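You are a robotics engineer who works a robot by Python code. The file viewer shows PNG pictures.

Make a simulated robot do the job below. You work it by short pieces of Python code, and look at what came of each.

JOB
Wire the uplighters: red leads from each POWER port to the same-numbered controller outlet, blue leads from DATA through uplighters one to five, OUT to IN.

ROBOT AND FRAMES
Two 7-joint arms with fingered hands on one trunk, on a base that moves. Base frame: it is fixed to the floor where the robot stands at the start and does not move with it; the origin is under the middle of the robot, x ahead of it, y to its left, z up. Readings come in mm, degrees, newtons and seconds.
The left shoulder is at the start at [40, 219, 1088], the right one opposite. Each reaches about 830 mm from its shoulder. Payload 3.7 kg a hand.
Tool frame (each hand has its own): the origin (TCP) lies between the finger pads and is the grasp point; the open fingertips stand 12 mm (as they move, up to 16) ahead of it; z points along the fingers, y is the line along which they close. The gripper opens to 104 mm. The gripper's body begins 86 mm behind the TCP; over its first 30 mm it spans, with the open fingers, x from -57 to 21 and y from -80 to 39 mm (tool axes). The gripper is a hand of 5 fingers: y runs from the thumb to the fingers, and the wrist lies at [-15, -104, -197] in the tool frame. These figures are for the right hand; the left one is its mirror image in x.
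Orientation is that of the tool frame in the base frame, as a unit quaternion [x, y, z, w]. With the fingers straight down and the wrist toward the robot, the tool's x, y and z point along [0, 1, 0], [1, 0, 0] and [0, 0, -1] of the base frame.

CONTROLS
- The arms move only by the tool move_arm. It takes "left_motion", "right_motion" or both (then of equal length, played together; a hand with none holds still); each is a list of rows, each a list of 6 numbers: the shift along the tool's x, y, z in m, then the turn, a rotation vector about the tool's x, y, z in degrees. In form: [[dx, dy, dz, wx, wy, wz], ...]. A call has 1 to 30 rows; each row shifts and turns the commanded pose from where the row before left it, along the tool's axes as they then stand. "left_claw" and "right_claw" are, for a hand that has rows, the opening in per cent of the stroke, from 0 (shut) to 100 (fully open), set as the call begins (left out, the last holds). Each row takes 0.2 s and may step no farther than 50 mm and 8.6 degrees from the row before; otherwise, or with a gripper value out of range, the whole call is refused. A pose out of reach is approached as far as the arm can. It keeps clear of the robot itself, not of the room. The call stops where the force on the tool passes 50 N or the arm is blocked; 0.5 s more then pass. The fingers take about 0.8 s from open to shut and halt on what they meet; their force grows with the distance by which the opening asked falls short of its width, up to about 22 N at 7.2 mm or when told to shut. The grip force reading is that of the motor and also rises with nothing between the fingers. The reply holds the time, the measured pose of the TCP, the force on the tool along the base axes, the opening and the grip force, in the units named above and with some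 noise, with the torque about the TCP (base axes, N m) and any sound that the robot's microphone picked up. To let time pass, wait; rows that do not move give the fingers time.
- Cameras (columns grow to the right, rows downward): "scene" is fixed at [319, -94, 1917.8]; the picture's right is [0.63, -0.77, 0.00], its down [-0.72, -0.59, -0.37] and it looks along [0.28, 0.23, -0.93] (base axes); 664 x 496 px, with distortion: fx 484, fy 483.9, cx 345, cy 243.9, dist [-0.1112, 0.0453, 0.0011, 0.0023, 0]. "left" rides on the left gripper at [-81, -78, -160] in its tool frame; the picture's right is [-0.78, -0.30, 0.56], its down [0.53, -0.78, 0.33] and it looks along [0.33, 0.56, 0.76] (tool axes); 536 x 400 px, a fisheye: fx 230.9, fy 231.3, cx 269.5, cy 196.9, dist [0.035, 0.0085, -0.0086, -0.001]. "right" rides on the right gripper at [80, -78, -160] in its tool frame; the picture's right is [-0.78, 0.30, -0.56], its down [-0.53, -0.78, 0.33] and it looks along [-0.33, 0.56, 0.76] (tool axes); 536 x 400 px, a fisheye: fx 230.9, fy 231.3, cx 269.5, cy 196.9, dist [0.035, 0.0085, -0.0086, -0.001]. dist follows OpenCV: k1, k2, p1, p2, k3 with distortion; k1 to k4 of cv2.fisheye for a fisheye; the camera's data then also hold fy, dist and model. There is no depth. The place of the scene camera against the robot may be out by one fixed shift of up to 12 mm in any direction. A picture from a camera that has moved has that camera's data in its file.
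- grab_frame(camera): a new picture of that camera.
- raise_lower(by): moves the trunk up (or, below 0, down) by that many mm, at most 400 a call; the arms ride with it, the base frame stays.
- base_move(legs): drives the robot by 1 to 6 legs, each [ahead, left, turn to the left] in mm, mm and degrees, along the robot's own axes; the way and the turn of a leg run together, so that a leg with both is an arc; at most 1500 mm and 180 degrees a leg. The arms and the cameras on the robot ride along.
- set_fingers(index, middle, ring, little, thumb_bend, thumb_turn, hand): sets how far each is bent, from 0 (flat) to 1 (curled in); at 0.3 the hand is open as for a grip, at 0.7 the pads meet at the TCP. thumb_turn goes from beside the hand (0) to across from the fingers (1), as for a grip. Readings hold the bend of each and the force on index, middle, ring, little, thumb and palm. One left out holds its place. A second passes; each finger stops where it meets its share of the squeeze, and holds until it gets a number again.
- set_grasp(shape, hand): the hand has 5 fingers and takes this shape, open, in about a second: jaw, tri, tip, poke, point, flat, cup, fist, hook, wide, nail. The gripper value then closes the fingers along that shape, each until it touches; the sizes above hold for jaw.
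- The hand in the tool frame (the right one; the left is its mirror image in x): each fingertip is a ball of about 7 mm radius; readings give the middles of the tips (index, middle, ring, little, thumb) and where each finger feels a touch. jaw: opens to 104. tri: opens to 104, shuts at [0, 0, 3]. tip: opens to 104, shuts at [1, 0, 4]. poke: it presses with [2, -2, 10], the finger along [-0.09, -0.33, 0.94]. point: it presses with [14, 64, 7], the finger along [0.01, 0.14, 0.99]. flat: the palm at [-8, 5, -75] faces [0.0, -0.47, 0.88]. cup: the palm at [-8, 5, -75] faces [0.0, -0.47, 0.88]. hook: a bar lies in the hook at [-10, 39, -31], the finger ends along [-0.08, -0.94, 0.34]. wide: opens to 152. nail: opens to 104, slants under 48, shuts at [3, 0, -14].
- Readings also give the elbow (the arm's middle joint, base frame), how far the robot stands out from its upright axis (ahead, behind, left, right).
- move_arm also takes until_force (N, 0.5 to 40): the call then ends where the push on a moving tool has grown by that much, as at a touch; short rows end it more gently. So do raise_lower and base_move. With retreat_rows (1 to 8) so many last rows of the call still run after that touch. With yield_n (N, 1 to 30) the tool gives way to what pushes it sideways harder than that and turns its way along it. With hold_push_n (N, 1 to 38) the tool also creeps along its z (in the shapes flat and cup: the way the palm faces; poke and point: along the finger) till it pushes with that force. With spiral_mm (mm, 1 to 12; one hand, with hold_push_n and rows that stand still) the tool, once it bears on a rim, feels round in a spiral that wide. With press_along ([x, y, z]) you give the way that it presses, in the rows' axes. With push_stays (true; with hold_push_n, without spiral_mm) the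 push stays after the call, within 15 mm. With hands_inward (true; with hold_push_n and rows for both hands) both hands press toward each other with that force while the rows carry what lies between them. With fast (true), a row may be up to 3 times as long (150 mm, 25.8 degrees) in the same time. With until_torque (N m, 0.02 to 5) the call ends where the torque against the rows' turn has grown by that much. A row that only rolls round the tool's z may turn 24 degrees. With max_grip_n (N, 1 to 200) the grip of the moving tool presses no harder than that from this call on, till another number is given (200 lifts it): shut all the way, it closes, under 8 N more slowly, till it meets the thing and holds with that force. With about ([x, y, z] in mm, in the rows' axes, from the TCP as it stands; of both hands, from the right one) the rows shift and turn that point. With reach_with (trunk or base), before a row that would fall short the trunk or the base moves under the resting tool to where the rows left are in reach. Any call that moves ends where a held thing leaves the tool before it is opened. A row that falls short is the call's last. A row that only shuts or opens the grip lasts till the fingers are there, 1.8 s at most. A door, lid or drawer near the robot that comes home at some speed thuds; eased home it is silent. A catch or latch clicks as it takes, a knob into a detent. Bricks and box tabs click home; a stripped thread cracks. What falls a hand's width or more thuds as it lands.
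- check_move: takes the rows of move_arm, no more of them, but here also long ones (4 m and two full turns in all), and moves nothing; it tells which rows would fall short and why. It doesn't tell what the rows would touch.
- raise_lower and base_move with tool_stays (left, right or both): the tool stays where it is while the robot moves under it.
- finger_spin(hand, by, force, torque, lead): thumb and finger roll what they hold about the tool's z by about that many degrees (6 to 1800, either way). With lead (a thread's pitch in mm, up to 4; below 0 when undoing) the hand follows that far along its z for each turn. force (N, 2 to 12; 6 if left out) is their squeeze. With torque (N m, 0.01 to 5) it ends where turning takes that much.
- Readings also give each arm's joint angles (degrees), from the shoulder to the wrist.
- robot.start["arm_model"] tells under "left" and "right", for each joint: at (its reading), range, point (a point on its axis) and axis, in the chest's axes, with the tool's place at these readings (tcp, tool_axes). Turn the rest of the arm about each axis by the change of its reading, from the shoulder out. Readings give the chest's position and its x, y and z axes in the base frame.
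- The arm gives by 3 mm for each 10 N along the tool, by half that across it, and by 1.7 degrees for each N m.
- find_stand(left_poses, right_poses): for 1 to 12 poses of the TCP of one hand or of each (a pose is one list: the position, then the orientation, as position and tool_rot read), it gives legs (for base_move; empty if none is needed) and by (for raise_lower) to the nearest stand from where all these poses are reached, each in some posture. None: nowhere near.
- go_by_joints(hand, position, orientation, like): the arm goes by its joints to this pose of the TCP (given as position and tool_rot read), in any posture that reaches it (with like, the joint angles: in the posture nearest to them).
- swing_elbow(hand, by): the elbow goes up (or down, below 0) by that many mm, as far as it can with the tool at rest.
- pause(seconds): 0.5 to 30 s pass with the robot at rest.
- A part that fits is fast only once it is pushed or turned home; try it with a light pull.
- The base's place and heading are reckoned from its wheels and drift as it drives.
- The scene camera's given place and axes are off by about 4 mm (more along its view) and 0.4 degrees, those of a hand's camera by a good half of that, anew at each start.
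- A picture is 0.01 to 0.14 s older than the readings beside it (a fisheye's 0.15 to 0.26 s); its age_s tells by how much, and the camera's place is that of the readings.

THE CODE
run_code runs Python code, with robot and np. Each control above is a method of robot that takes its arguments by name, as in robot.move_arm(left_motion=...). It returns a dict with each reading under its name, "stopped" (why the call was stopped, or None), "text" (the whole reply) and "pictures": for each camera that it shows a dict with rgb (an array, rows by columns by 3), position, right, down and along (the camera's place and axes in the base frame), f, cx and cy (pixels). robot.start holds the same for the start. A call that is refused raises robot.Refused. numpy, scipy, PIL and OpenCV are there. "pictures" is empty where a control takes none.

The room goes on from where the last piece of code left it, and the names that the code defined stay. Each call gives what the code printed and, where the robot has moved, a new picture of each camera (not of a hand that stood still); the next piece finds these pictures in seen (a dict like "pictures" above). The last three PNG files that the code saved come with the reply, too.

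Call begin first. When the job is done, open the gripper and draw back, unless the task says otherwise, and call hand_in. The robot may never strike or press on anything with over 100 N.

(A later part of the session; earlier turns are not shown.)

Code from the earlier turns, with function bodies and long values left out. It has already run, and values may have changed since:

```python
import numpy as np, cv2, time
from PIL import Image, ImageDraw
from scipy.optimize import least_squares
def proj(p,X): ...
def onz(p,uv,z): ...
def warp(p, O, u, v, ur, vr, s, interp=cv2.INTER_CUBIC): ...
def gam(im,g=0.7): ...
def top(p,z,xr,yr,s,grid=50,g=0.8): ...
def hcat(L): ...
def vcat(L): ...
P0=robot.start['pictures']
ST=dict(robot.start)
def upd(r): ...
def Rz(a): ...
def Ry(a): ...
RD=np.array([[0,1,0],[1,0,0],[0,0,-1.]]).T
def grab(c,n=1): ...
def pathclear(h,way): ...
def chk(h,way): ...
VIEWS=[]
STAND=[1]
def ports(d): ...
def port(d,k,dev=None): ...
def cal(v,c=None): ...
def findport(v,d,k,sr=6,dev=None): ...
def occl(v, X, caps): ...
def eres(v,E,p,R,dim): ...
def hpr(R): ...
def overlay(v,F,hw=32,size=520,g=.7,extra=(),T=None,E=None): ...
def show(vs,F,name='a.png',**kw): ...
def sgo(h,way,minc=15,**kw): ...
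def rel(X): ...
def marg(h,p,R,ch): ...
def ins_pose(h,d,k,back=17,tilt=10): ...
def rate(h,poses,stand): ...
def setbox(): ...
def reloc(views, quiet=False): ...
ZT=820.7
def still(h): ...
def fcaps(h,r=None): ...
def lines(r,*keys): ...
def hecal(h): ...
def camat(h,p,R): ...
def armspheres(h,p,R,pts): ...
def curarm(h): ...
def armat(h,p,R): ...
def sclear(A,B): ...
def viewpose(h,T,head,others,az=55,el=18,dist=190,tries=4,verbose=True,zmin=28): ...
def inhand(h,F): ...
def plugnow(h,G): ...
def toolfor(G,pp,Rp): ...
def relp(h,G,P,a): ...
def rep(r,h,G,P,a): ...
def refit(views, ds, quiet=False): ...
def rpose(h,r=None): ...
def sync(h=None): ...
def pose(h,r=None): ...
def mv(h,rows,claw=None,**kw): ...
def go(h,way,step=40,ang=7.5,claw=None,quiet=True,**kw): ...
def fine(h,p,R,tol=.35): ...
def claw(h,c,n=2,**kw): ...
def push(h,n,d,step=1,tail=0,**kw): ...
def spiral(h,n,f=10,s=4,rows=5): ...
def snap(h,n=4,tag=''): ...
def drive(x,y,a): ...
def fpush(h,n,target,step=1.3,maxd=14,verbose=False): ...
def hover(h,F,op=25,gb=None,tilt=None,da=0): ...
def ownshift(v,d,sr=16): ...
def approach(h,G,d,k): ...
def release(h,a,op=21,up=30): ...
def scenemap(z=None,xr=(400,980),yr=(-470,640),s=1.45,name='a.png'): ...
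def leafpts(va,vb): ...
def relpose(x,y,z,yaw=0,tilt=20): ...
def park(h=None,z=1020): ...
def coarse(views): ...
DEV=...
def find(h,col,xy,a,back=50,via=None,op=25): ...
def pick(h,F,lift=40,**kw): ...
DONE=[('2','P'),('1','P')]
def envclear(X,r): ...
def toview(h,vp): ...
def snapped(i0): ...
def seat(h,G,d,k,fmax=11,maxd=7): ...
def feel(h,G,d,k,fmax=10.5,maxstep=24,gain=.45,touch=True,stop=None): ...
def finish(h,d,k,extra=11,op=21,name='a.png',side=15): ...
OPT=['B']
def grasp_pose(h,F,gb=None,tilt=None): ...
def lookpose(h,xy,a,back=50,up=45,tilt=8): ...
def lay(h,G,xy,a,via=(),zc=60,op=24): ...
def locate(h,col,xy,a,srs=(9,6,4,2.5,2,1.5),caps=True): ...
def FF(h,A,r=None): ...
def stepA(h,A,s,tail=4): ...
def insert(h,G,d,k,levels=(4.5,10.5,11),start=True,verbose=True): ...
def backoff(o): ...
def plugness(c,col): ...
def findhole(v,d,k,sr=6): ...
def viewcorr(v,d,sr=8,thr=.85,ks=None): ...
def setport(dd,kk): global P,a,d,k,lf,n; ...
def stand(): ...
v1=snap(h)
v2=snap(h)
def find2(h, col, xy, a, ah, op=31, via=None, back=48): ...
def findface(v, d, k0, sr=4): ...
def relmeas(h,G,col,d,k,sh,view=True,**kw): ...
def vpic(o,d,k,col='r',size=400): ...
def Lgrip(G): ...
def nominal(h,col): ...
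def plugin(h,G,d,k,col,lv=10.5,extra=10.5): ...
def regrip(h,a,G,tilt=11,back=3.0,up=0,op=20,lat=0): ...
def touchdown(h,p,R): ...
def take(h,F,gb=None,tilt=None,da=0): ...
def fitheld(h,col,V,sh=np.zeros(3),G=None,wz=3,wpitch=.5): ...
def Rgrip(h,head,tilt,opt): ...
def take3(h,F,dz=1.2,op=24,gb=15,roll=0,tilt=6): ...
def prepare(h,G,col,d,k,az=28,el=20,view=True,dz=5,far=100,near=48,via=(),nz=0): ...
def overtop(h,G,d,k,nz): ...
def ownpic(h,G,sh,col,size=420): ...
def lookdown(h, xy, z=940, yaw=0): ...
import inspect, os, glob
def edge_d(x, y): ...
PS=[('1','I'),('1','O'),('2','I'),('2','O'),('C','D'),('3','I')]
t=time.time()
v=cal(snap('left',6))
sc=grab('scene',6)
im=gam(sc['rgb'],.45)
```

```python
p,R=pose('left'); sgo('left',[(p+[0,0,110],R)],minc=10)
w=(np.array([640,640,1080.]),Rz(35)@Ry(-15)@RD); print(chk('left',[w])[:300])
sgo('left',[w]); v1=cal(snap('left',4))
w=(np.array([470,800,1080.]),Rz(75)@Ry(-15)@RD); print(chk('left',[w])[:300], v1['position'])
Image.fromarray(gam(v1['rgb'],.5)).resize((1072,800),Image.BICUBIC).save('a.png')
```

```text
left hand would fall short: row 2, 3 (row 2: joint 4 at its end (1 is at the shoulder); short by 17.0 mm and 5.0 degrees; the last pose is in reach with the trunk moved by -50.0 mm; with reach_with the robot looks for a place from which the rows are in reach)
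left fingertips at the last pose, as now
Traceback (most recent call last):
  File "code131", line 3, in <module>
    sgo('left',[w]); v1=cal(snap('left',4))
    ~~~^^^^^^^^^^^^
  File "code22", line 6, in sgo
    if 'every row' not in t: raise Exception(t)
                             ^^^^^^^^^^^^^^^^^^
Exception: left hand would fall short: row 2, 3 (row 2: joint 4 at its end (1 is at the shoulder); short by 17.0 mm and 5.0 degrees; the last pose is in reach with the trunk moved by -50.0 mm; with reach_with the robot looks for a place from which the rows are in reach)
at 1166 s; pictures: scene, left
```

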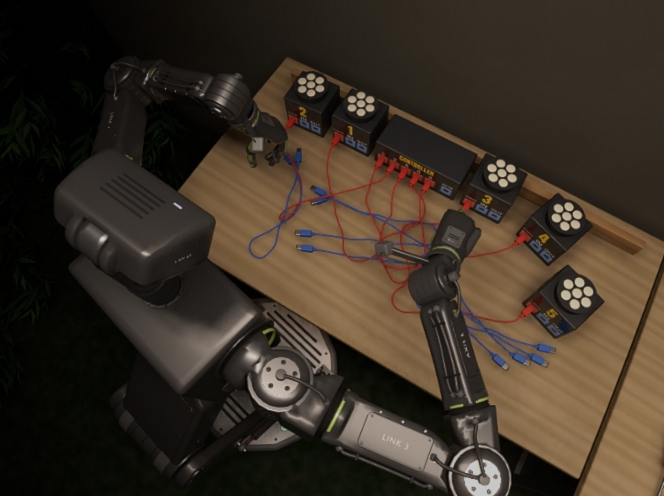

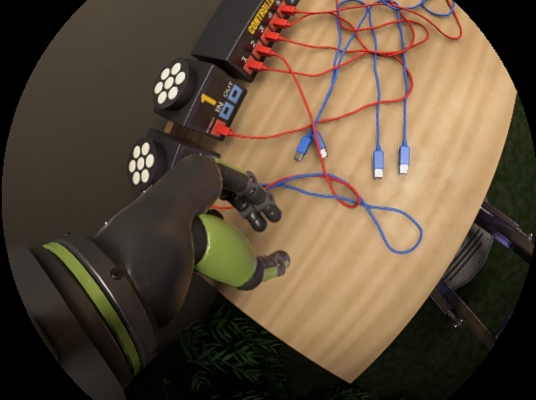

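```python
w=(np.array([690,720,1040.]),Rz(60)@Ry(-15)@RD); print(chk('left',[w])[:300])
sgo('left',[(np.array([740,560,1040.]),Rz(20)@Ry(0)@RD),w]); v1=cal(snap('left',4)); print(ST['left_elbow'],v1['position'])
w=(np.array([560,830,1060.]),Rz(100)@Ry(-15)@RD); print(chk('left',[w])[:300])
Image.fromarray(gam(v1['rgb'],.5)).resize((1072,800),Image.BICUBIC).save('a.png')
```

```text
every row is in reach
left fingertips at the last pose, as now bent (base frame): [[706.0, 733.0, 1041.0], [691.0, 742.0, 1041.0], [656.0, 714.0, 1092.0], [646.0, 718.0, 1097.0], [679.0, 704.0, 1032.0]]
[386.4, 793.2, 1148.9] [ 700.63  574.38 1174.74]
every row is in reach
left fingertips at the last pose, as now bent (base frame): [[565.0, 851.0, 1060.0], [547.0, 847.0, 1060.0], [538.0, 805.0, 1111.0], [528.0, 801.0, 1116.0], [562.0, 812.0, 1051.0]]
at 1170 s; pictures: scene, left, a.png
```

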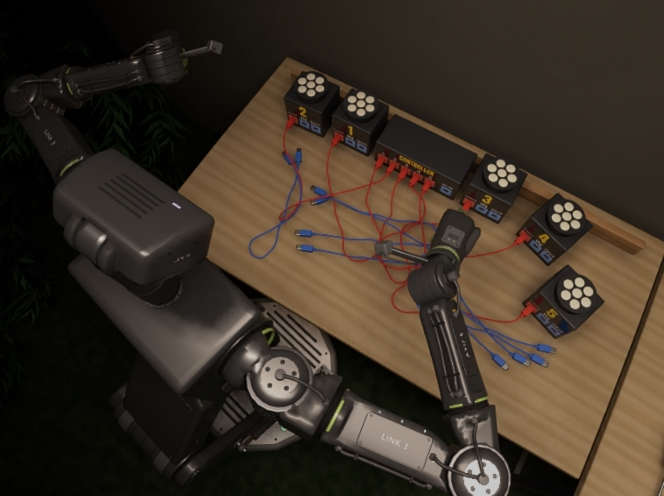

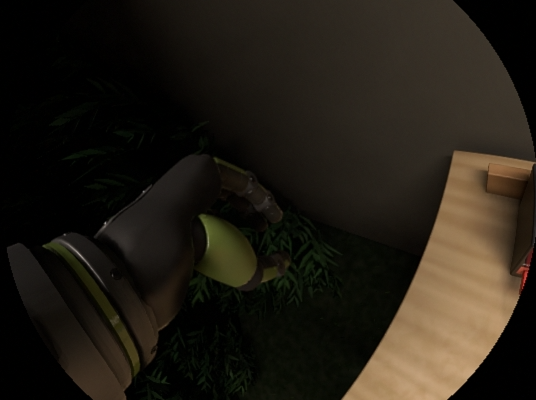

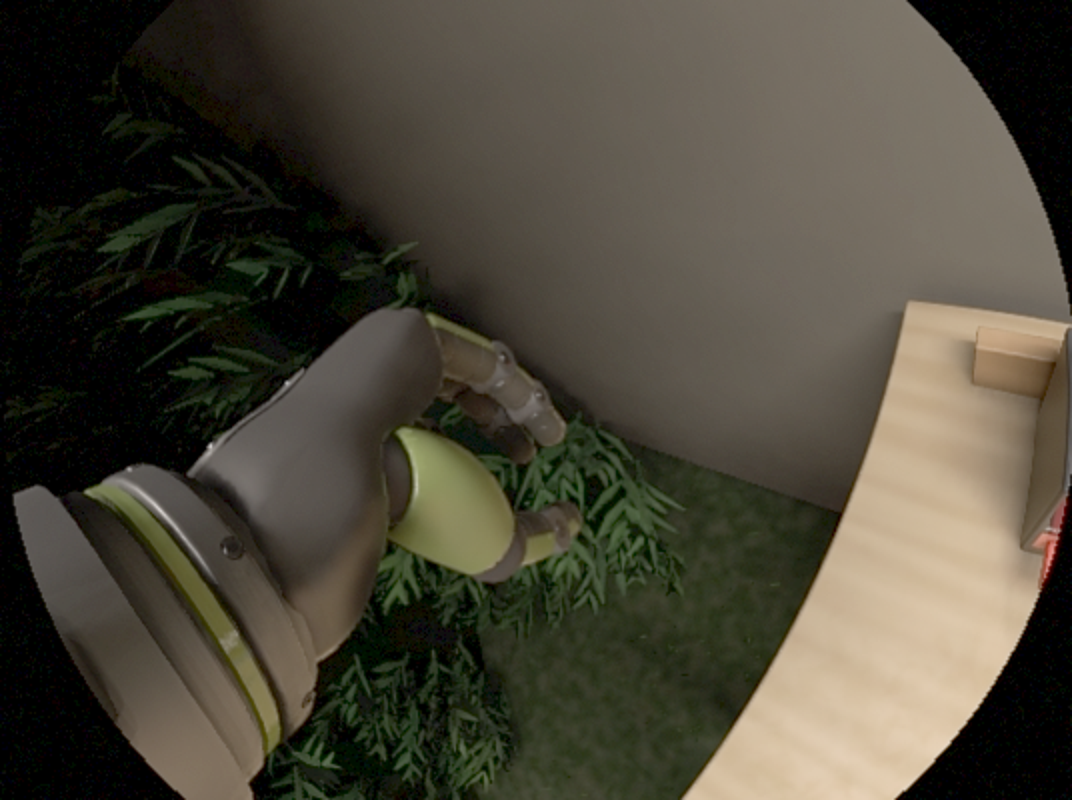

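```python
w=(np.array([560,810,1060.]),Rz(100)@Ry(-25)@RD)
sgo('left',[w]); v2=cal(snap('left',6)); print(ST['left_elbow'],v2['position'])
Image.fromarray(gam(v2['rgb'],.45)).resize((1072,800),Image.BICUBIC).save('a.png')
T=[]
for z in (0,500): T.append(hcat([top(v,z,(-600,1100),(500,1900),.36,grid=200,g=.45) for v in (sc,v2,cal(dict(P0['left'],hand='left')))]))
vcat(T).save('b.png')
```

```text
Traceback (most recent call last):
  File "code133", line 2, in <module>
    sgo('left',[w]); v2=cal(snap('left',6)); print(ST['left_elbow'],v2['position'])
    ~~~^^^^^^^^^^^^
  File "code22", line 6, in sgo
    if 'every row' not in t: raise Exception(t)
                             ^^^^^^^^^^^^^^^^^^
Exception: left hand would fall short: row 1, 2 (row 1: joint 6 at its end (1 is at the shoulder); short by 49.0 mm and 13.0 degrees; another posture of the arm reaches the last pose; with reach_with the robot looks for a place from which the rows are in reach)
at 1170 s; pictures: scene
```

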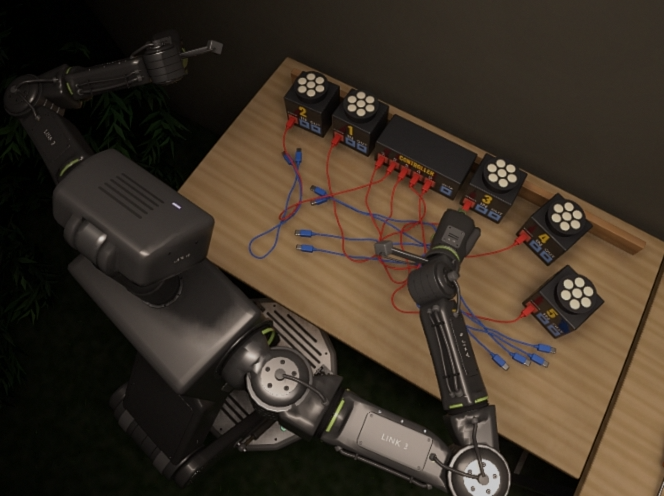

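```python
w=(np.array([560,830,1060.]),Rz(100)@Ry(-12)@RD)
sgo('left',[w]); v2=cal(snap('left',6)); print(ST['left_elbow'],v2['position'])
Image.fromarray(gam(v2['rgb'],.45)).resize((1072,800),Image.BICUBIC).save('a.png')
T=[]
for z in (0,500): T.append(hcat([top(v,z,(-600,1100),(500,1700),.36,grid=200,g=.45) for v in (sc,v2,cal(dict(P0['left'],hand='left')))]))
vcat(T).save('b.png')
```

```text
[285.9, 772.6, 1252.6] [ 659.31  733.65 1201.36]
at 1172 s; pictures: scene, left, a.png, b.png
```

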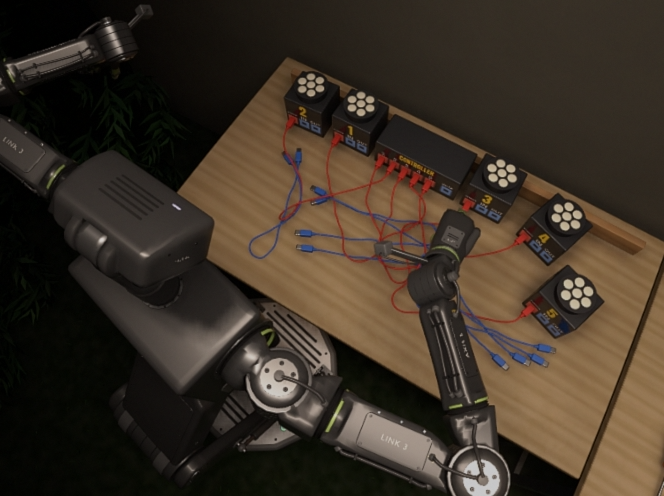

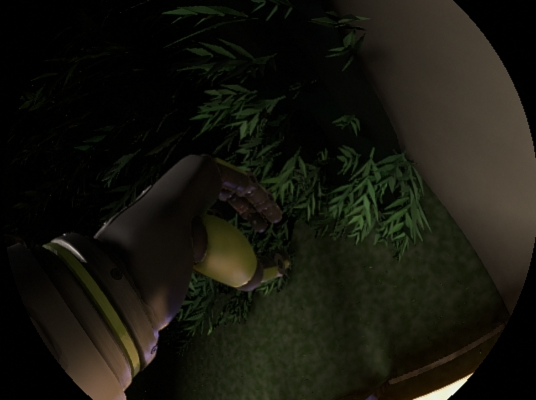

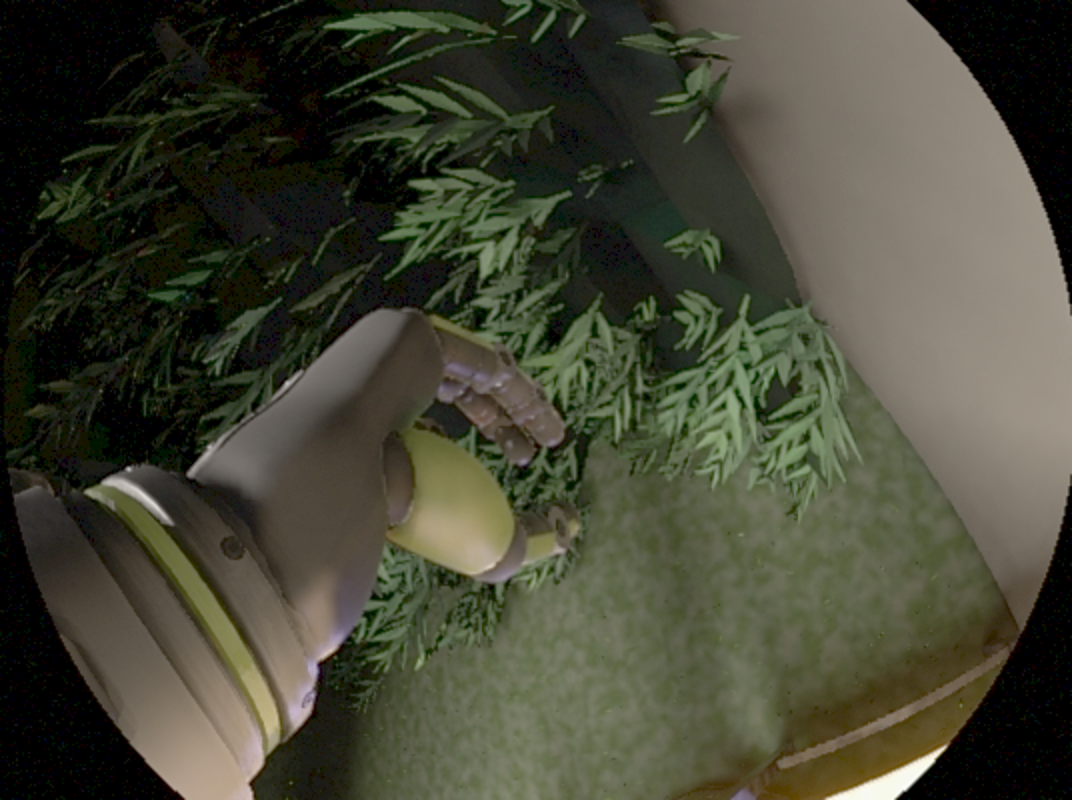

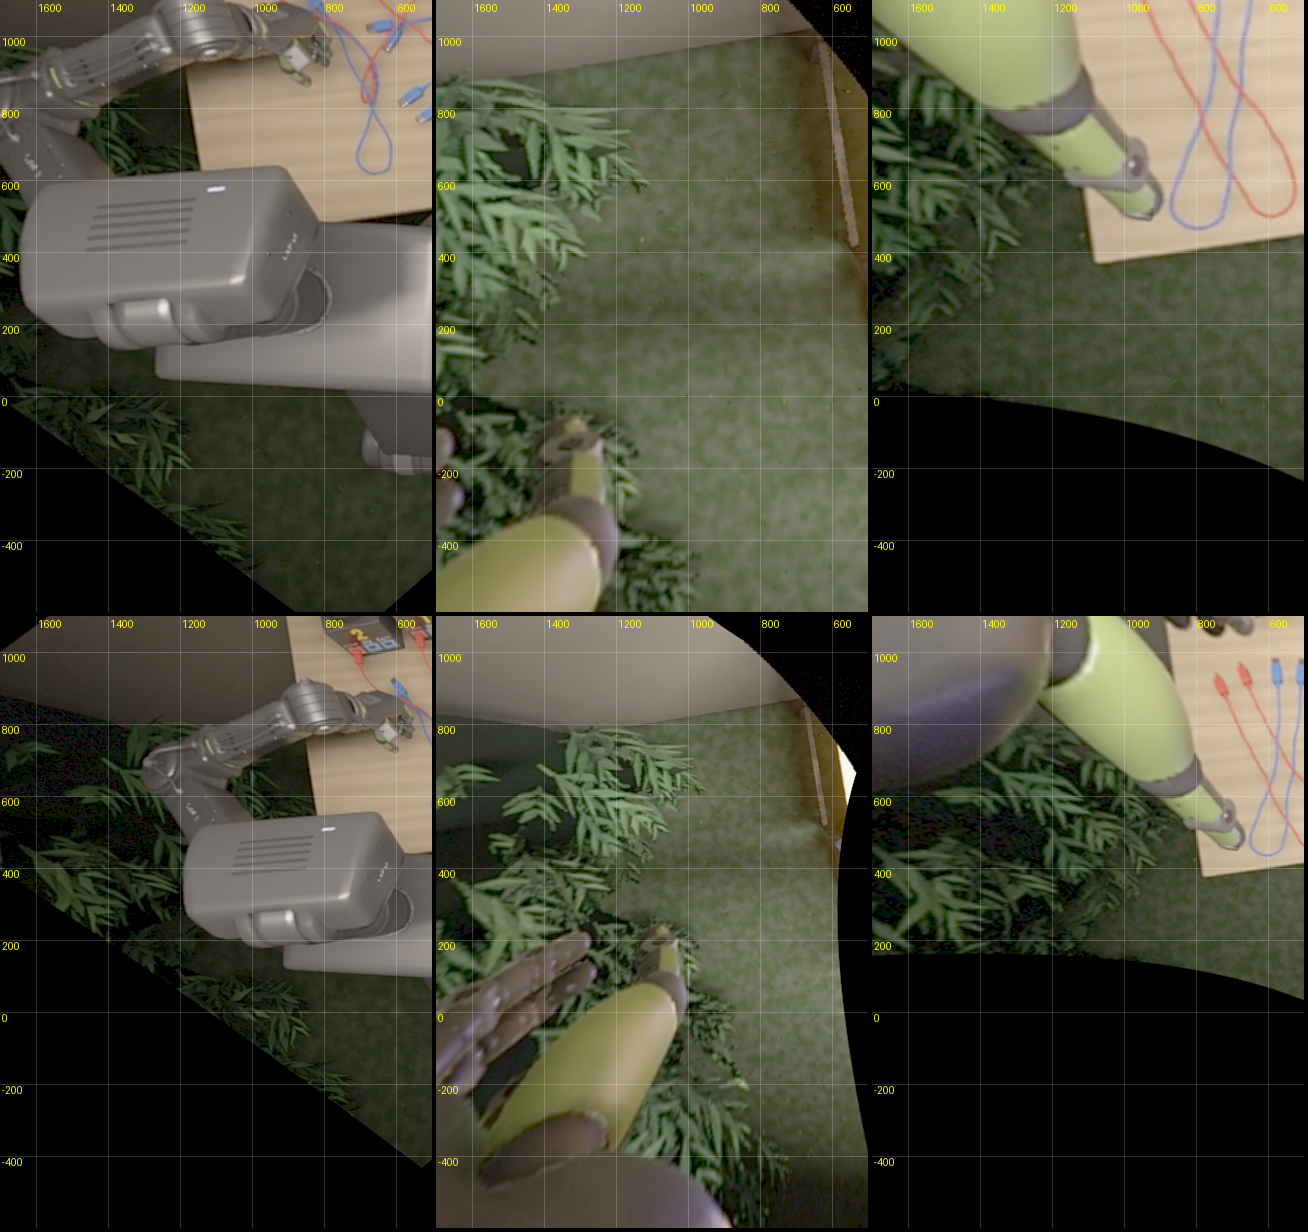

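```python
sgo('left',[(np.array([690,720,1040.]),Rz(60)@Ry(-10)@RD),(np.array([760,520,1020.]),Rz(0)@Ry(0)@RD)])
def gp(h,xy,a,z=8,opt='B',tilt=6,gb=15):
    R=Rgrip(h,a,tilt if opt=='B' else 0,opt); p=np.array([xy[0],xy[1],ZT+z])-Rz(a)[:,0]*gb; return p-R@[0,-.5,4],R
PK=[gp('right',(713,342),100),gp('right',(688,318),145),gp('right',(600,291),122),gp('right',(573,263),122),gp('right',(785,460),30),gp('right',(620,540),100),gp('right',(560,620),115,z=120)]
for s in[(150,390,20),(150,390,28),(135,430,22),(135,430,30),(120,480,24),(120,480,32),(112,540,24)]:
    print(s,round(np.hypot(s[0]-419,s[1]-539)),rate('right',[ins_pose('right',*p) for p in PS[:5]],(*s,1150)),rate('right',PK,(*s,1150)))
```

```text
(150, 390, 20) 308 [22, 24, -99, -1, 30] [33, 44, 15, 10, 21, 32, 34]
(150, 390, 28) 308 [20, 22, 17, 18, 28] [27, 38, 10, 6, 22, 29, 30]
(135, 430, 22) 304 [24, 26, 8, 20, 25] [33, 46, 17, 13, 25, 31, 30]
(135, 430, 30) 304 [23, 24, 18, 19, 33] [28, 41, 13, 10, 23, 25, 23]
(120, 480, 24) 305 [27, 29, 22, 23, 13] [35, 51, 22, 19, 27, 26, 22]
(120, 480, 32) 305 [25, 27, 20, 21, 28] [30, 46, 19, 17, 26, 19, 15]
(112, 540, 24) 307 [30, 30, 24, 25, -99] [39, 56, 29, 27, 28, 21, 15]
at 1176 s; pictures: scene, left
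```

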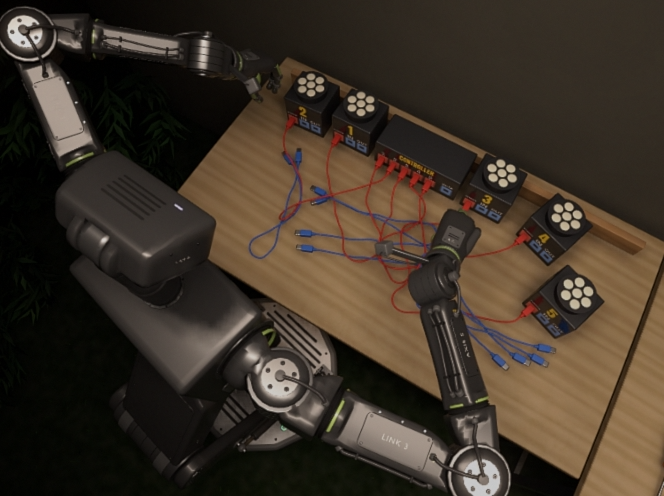

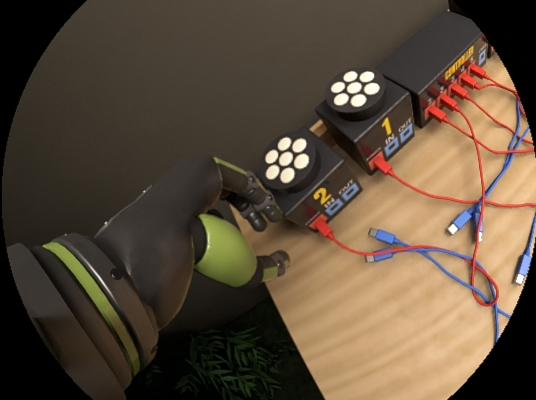

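```python
park()
r=upd(robot.swing_elbow(hand='left',by=-120)); sync(); print(ST['left_elbow'],ST['stands out'],pose('left')[0],pose('right')[0])
drive(130,290,-3); drive(125,460,29)
print(ST['left_elbow'],ST['stands out'],pose('left')[0],pose('right')[0])
```

```text
[449.0, 771.9, 1195.7] [527.0, 351.0, 587.0, 589.0] [ 772.   465.  1018.3] [ 747.5    5.1 1020.1]
base [128.5, 295.0, -2.7] None
base [119.7, 460.0, 29.0] None
[0.4, 981.4, 1194.3] [527.0, 351.0, 587.0, 589.0] [ 433.7  892.3 1019.3] [ 655.3  488.5 1021. ]
at 1186 s; pictures: scene, right, left
```

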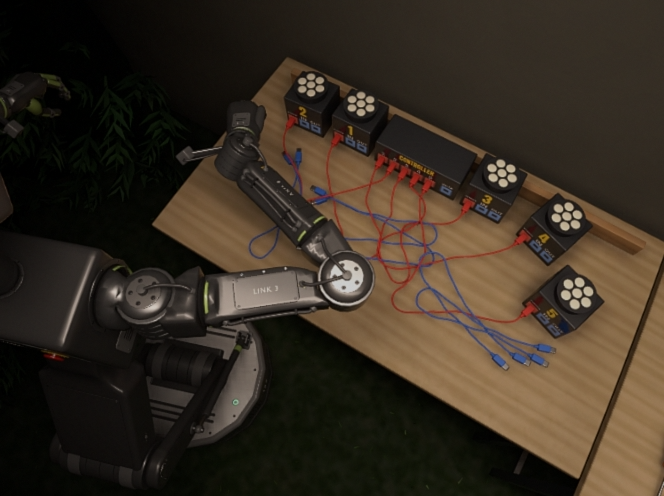

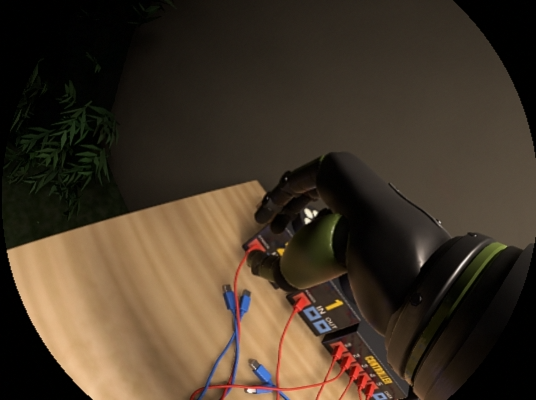

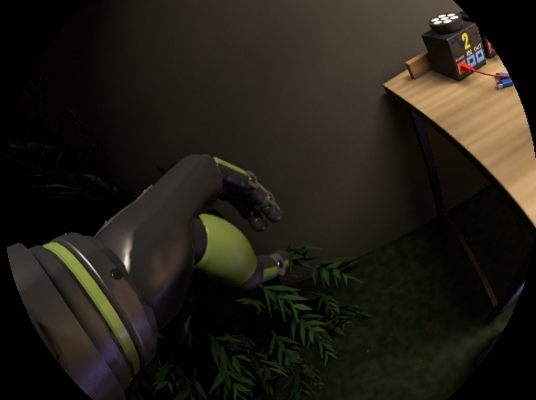

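```python
h='right'
vv=[]
sgo(h,[(np.array([690,440,ZT+150.]),Rgrip(h,60,10,'B')),(np.array([700,440,ZT+90.]),Rgrip(h,12,12,'B'))]); vv.append(snap(h,6))
sgo(h,[(np.array([730,300,ZT+90.]),Rgrip(h,9,12,'B'))]); vv.append(snap(h,6))
sgo(h,[(np.array([730,130,ZT+100.]),Rgrip(h,9,12,'B'))]); vv.append(snap(h,6))
DEV0={d_:DEV[d_].copy() for d_ in DEV}
coarse(vv); reloc(vv); print(DEV)
hcat([gam(v['rgb']) for v in vv[:2]]).save('a.png')
```

```text
coarse 8 [71.2  0.   6.   0.5]
reloc 7 [-0.35 -2.62  2.06 -0.71] 1.31
reloc 4 [-0.15  0.26  0.84  0.16] 0.98
reloc 3 [ 0.06  0.28 -0.16 -0.19] 0.04
{'2': array([829.56, 486.52, 857.05,  11.54]), '1': array([861.57, 358.3 , 857.05,   8.5 ]), 'C': array([890.91, 174.63, 857.05,   8.38]), '3': array([913.45,  -8.23, 857.05,   8.68]), '4': array([ 916.07, -160.08,  857.05,  -11.6 ]), '5': array([ 777.12, -263.64,  857.05,  -11.65])}
at 1193 s; pictures: scene, right, a.png
```

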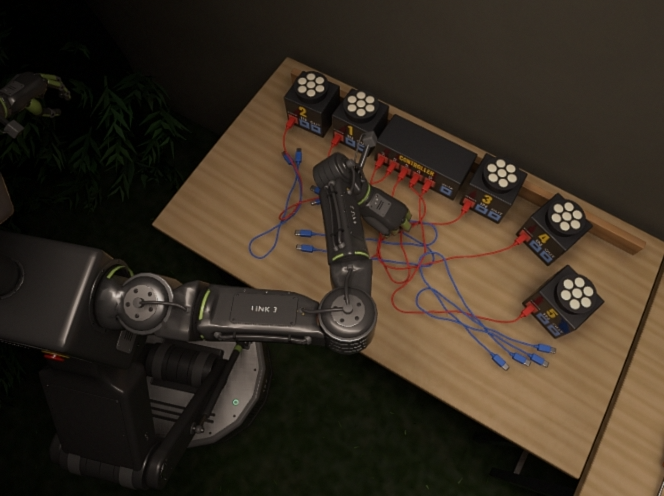

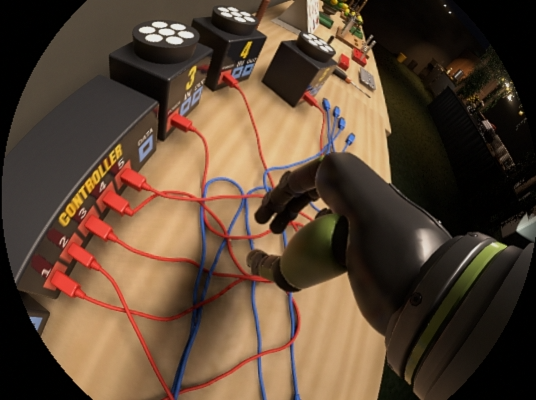

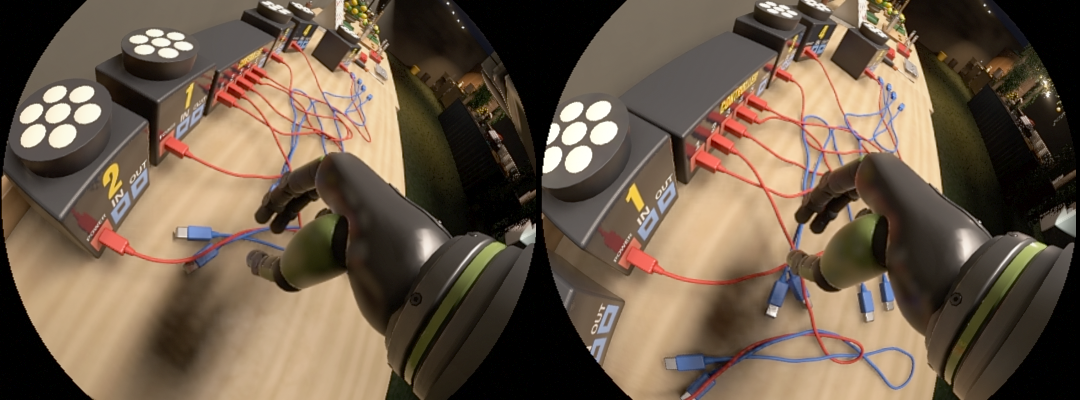

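```python
DEV.update({d_:DEV0[d_].copy() for d_ in DEV0})
def frontal(h,T,back=150,z=75,yaw=55,tilt=15,lat=0):
    sg=1 if h=='right' else -1
    R=Rz(sg*(yaw-90)+8)@Ry(-tilt)@RD
    return np.array([T[0]-back,T[1]+lat,ZT+z]),R
vv=[]
for T in [port('C','D'),port('1','I'),port('2','I')]:
    w=frontal(h,T,back=130,z=85,yaw=55,tilt=12,lat=-70); sgo(h,[w]); vv.append(snap(h,6)); print(cal(vv[-1])['position'])
hcat([gam(v['rgb']) for v in vv[1:]]).save('a.png')
def faceim(v,d,S=3):
    a=DEV[d][3]; u=-Rz(a)[:,1]; c=DEV[d][:3] if d!='C' else port('C','D')+Rz(a)[:,1]*34
    im=Image.fromarray(gam(warp(v,c,u,[0,0,-1],(-65,65),(-35,35),S))); D=ImageDraw.Draw(im,'RGBA')
    for k in ports(d):
        if k in 'IOD':
            x=((port(d,k)-c)@u+65)*S; y=35*S
            D.rectangle([x-14*S,y-12*S,x+14*S,y+16*S],outline=(255,255,0,160)); D.rectangle([x-6.5*S,y-4.5*S,x+6.5*S,y+4.5*S],outline=(255,0,0,160))
    return im
hcat([faceim(cal(v),d_) for v,d_ in zip(vv,'C12')]).save('b.png')
for v,d_ in zip(vv,'C12'):
    for k_ in ports(d_):
        if k_ in 'IOD':
            f=findport(cal(v),d_,k_,14); print(d_,k_,f and (round(float(f[1]),2),np.round(f[2],1),round(f[3]),round(f[4],2)))
```

```text
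[ 718.59  131.93 1044.43]
[ 675.08  404.49 1043.14]
[ 641.29  531.35 1043.56]
C D (0.93, array([-4.8,  6.7]), 273, np.float64(0.66))
1 I (0.95, array([-2.5,  2.2]), 273, np.float64(0.66))
1 O (0.95, array([-1.8,  2.3]), 284, np.float64(0.63))
2 I (0.94, array([-3.2,  6.9]), 274, np.float64(0.65))
2 O (0.94, array([-2.4,  6.9]), 286, np.float64(0.62))
at 1200 s; pictures: scene, right, a.png, b.png
```

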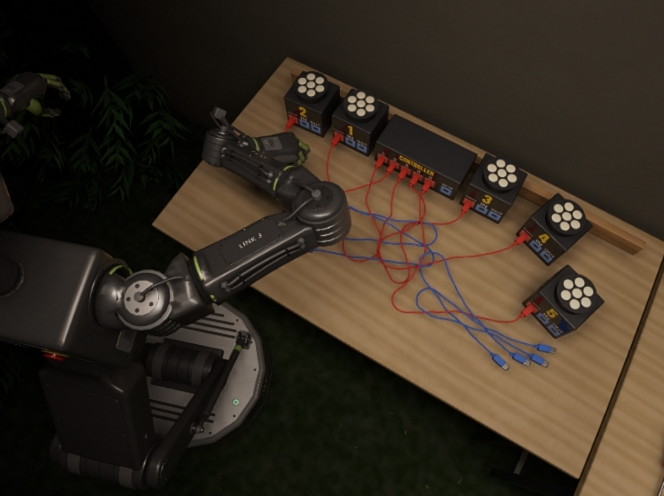

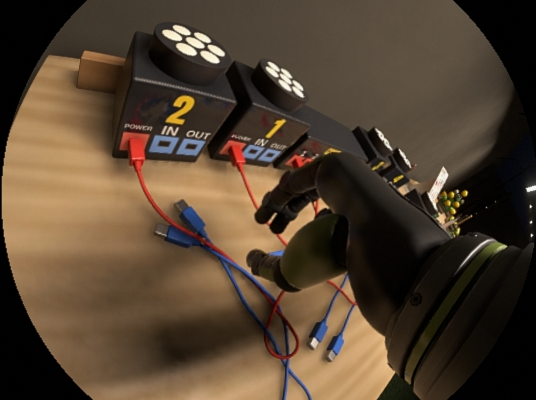

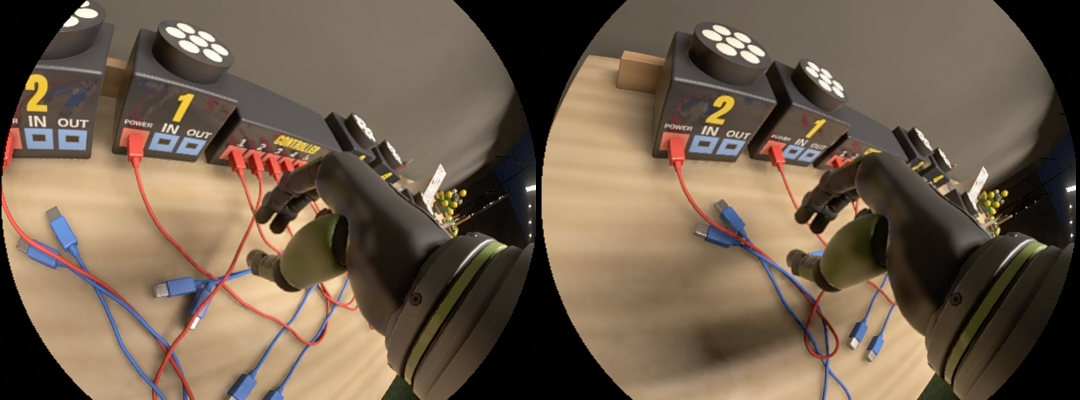

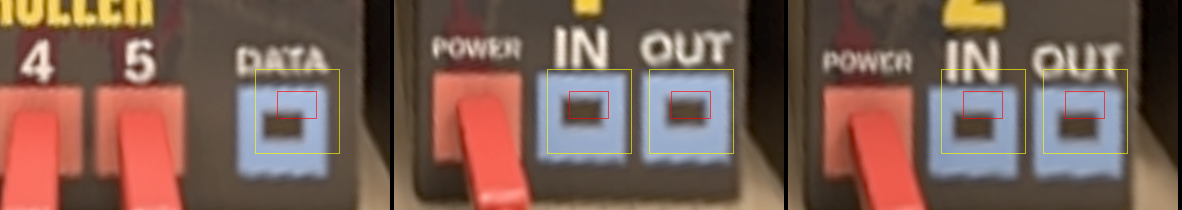

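```python
src='''
def devfit(d,views,wz=1.5,wa=.6,z0=854.3,verbose=True):
    vc=[cal(v) for v in views]
    for sr,thr in((12,.86),(4,.86)):
        O=[]
        for v in vc:
            for k in ports(d):
                if (d,k) in DONE: continue
                f=findport(v,d,k,sr)
                if f and f[1]>thr and f[4]>.25 and f[3]<420: O.append((v,k,f[0]))
        if not O: print(d,'not seen'); return
        D0=DEV[d].copy(); kc=np.mean([ports(d)[k] for v,k,uv in O]); c0=D0[:3]+Rz(D0[3])[:,1]*kc
        def dv(x): return {d:np.r_[c0+x[:3]-Rz(D0[3]+x[3])[:,1]*kc,D0[3]+x[3]]}
        def f(x):
            dev=dv(x); return np.concatenate([proj(v,port(d,k,dev))-uv for v,k,uv in O]+[[x[0]*.02,x[1]*.02,(c0[2]+x[2]-z0)*wz,x[3]*wa]])
        s=least_squares(f,np.zeros(4),loss='soft_l1',f_scale=.7); DEV.update(dv(s.x))
    setbox()
    if verbose: print(d,len(O),DEV[d],'rms',np.sqrt((s.fun[:-4]**2).mean()).round(2),s.fun[:-4].round(1))
def frontal(h,T,back=130,z=85,yaw=55,tilt=12,lat=-70):
    sg=1 if h=='right' else -1
    return np.array([T[0]-back,T[1]+lat*sg,ZT+z]),Rz(sg*(yaw-90)+8)@Ry(-tilt)@RD
def faceim(v,d,S=3):
    a=DEV[d][3]; u=-Rz(a)[:,1]; c=DEV[d][:3] if d!='C' else port('C','D')+Rz(a)[:,1]*34
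    im=Image.fromarray(gam(warp(v,c,u,[0,0,-1],(-65,65),(-35,35),S))); D=ImageDraw.Draw(im,'RGBA')
    for k in ports(d):
        if k in 'IOD':
            x=((port(d,k)-c)@u+65)*S; y=35*S
            D.rectangle([x-14*S,y-12*S,x+14*S,y+16*S],outline=(255,255,0,160)); D.rectangle([x-6.5*S,y-4.5*S,x+6.5*S,y+4.5*S],outline=(255,0,0,160))
    return im
def gp(h,xy,a,z=8,opt='B',tilt=6,gb=15):
    R=Rgrip(h,a,tilt if opt=='B' else 0,opt); p=np.array([xy[0],xy[1],ZT+z])-Rz(a)[:,0]*gb; return p-R@[0,-.5,4],R
def here(): return [v for v in VIEWS if v['stand']==STAND[0]]
'''
open('lib20.py','w').write(src); exec(src)
for d_ in 'C123': devfit(d_,here())
print({d_:(DEV[d_]-DEV0[d_]).round(1) for d_ in DEV})
v=cal(vv[1]); top(v,ZT+6,(640,820),(240,520),4,g=.7).save('a.png')
```

```text
C 2 [888.11 175.62 854.39   8.61] rms 0.71 [-0.8  0.7  0.9  0.2]
1 4 [862.69 357.38 854.3    8.52] rms 0.28 [ 0.3 -0.3  0.2 -0.1 -0.3 -0.1 -0.4 -0.2]
2 3 [830.15 486.75 854.31  12.06] rms 0.26 [ 0.3 -0.4 -0.1  0.  -0.4 -0.1]
3 2 [916.15  -7.18 854.29   8.9 ] rms 0.12 [-0.1  0.   0.2 -0.1]
{'2': array([-2.5,  4.6,  0. ,  0.3]), '1': array([-2.5,  3.4,  0. , -0.2]), 'C': array([-7.2,  5.2,  0.1,  0. ]), '3': array([-2.4,  5.1, -0. , -0. ]), '4': array([0., 0., 0., 0.]), '5': array([0., 0., 0., 0.])}
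at 1200 s; pictures: a.png
```

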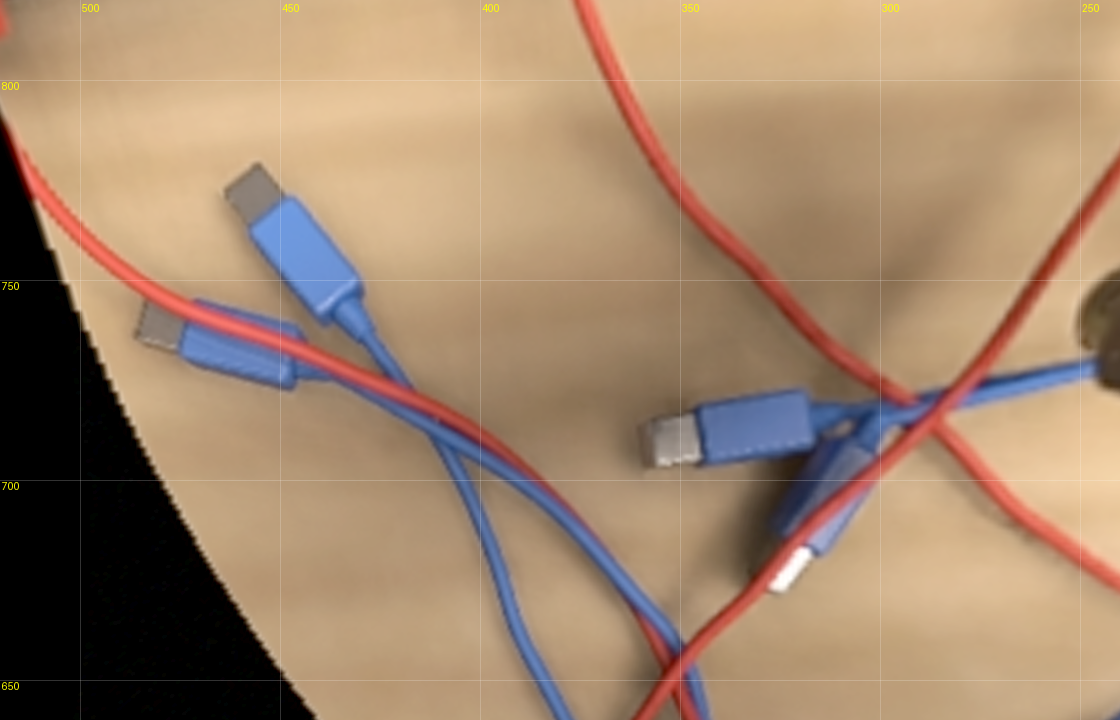

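```python
for d_ in '45': DEV[d_][:2]+=[-2.4,5.1]
setbox(); h='right'; OPT[0]='B'
F=find(h,'b',(711,346),97,via=[(np.array([690,380,ZT+110.]),Rgrip(h,80,8,'B'))],op=23); print(F['ok'],F['p'],hpr(F['R']))
print(ST['right_fingertips'])
top(F['v'],ZT+6,(660,770),(270,400),6,g=.7,grid=20).save('b.png')
```

```text
plug [708.39 346.83 826.84] 99.3 [(52, 62)] 0.37
plug [710.03 343.47 826.85] 98.8 [(36, 62)] 0.1
False [710.03 343.47 826.85] [99.07 -0.    0.  ]
[[7.7, 18.3, 3.5], [-9.6, 18.8, 3.8], [-25.1, -7.7, -54.6], [-36.4, -7.6, -62.0], [0.2, -20.0, 3.8]]
at 1204 s; pictures: scene, right, a.png, b.png
```

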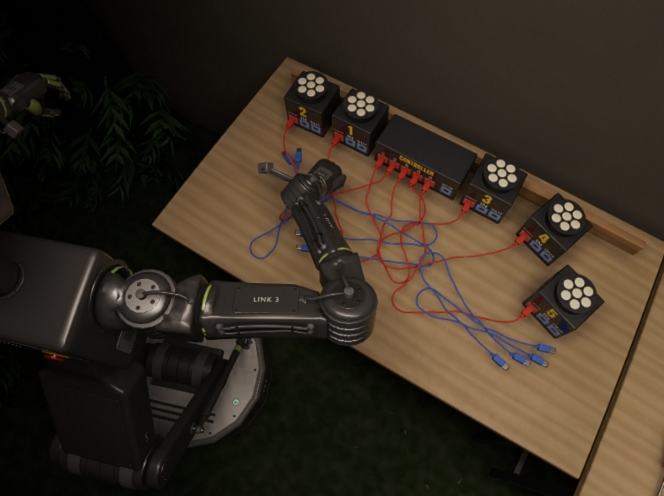

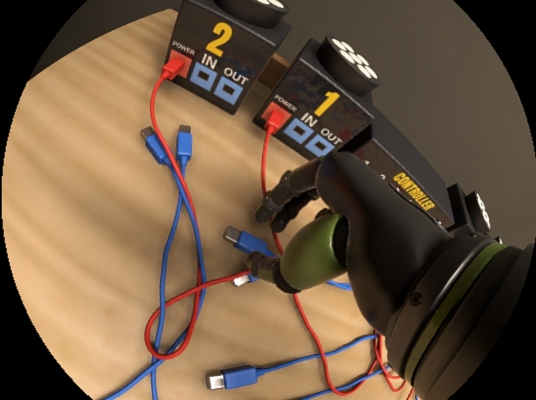

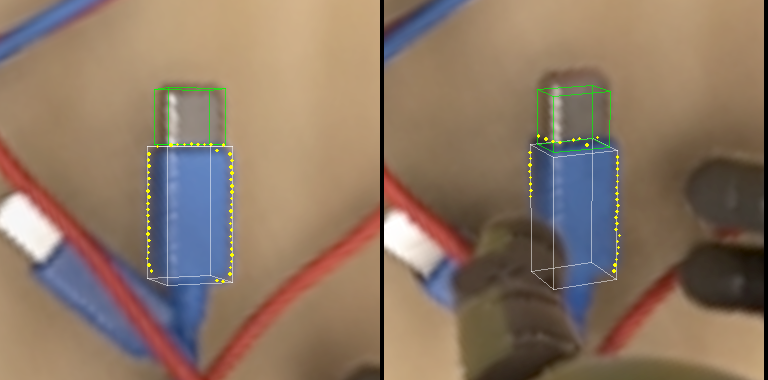

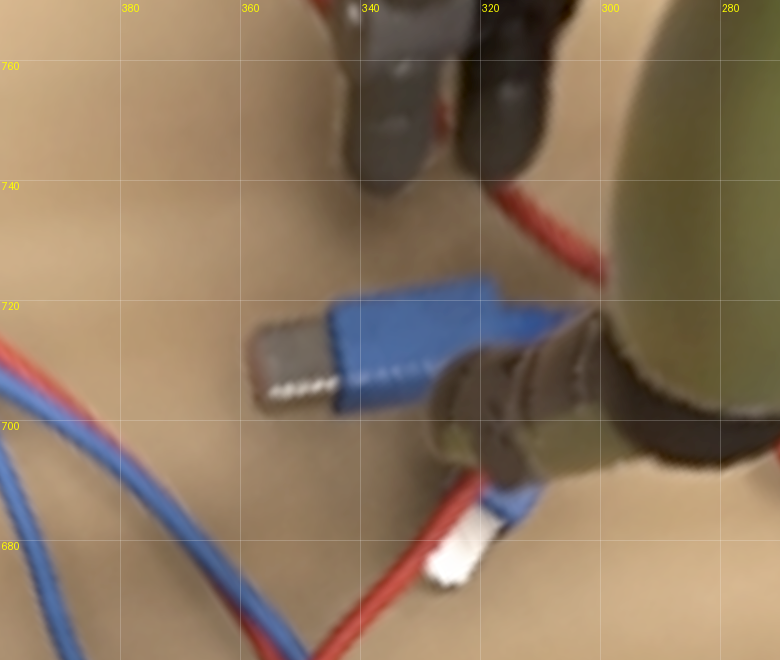

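```python
F['p']=np.array([709.3,346.3,826.85]); claw(h,21,2)
_,G=take(h,F,gb=5.5); G=(G[0]-G[1][:,0]*9.5,G[1])
p,R=pose(h); go(h,[(p+[0,0,22],R)],step=6); print(ST[h+'_finger forces'],FF(h,np.eye(3)))
v=cal(snap(h,6)); F2=fitheld(h,'b',[v],G=G); print(inhand(h,F2)[0],G[0],hpr(F2['R'])); overlay(v,F2,E=F2['Es'][0],hw=45).save('a.png')
```

```text
touch z 831.6 aim 832.7 [0.1, 0.1, 0.0, 0.0, 0.5, 0.0]
grip w 7.0 [10.2, 13.5, 0.0, 0.0, 22.2, 0.1] [[8.1, 5.8, 3.4], [-7.5, 7.2, 3.5], None, None, [-0.1, -8.1, 2.9]]
[9.7, 13.6, 0.0, 0.0, 22.9, 0.1] [ 0.12  0.01 -0.31]
  scores [(12, -0.5), (11, -0.1), (11, -0.4), (11, -0.5)]
[5.51 2.36 7.07] [6.27 0.   7.06] [98.39  0.06 -0.18]
at 1213 s; pictures: scene, right, a.png
```

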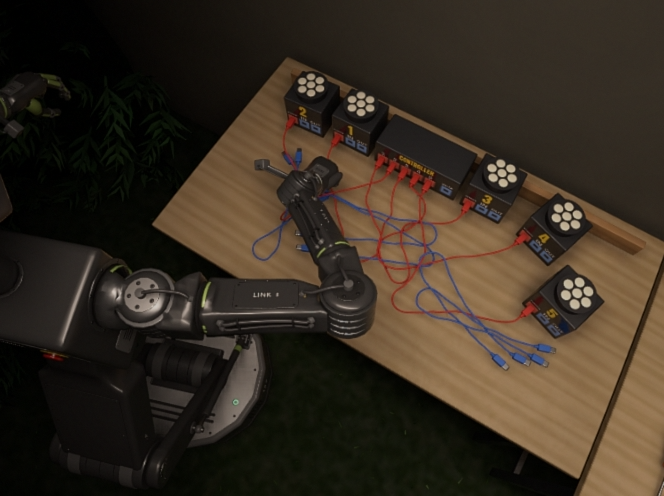

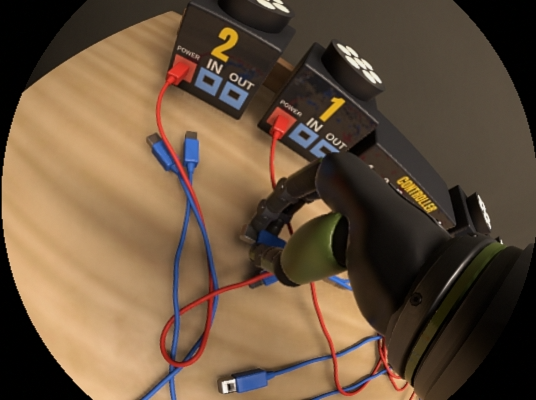

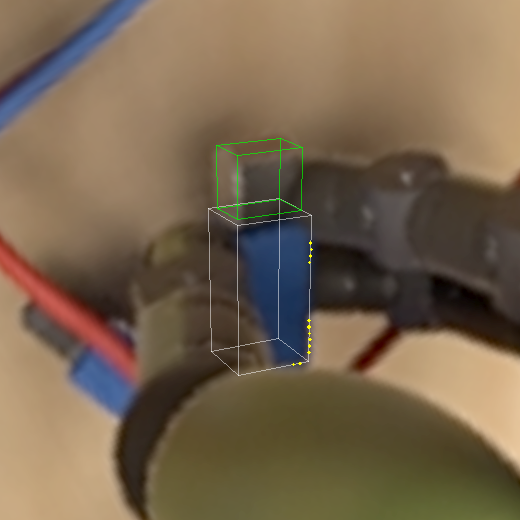

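```python
src='''
def tow(h,G,way,fmax=3,step=10):
    # way: (x,y,height,heading) of the held plug's front
    W=[toolfor(G,np.array([q[0],q[1],ZT+q[2]]),Rz(q[3])) for q in way]
    c=pathclear(h,W); assert c[0]>2,c
    t=chk(h,W); assert 'every row' in t,t
    for w in W:
        r=go(h,[w],step=step,ang=4,until_force=fmax); f=FF(h,np.eye(3))
        print('at',plugnow(h,G)[0].round(),'F',f,ST[h+'_finger forces'],r['stopped'])
        if r['stopped'] or np.linalg.norm(f)>fmax: return False
    return True
'''
open('lib20.py','a').write(src); exec(src)
tow(h,G,[(695,410,55,102),(670,480,85,106)])
scenemap(xr=(420,930),yr=(-200,660),s=1.5)
```

```text
at [695. 411. 875.] F [ 0.14 -0.26 -0.2 ] [9.7, 13.4, 0.1, 0.1, 22.8, 0.1] None
at [670. 480. 906.] F [ 0.16 -0.26 -0.29] [9.7, 13.3, 0.0, 0.1, 22.9, 0.1] None
at 1222 s; pictures: scene, right, a.png
```

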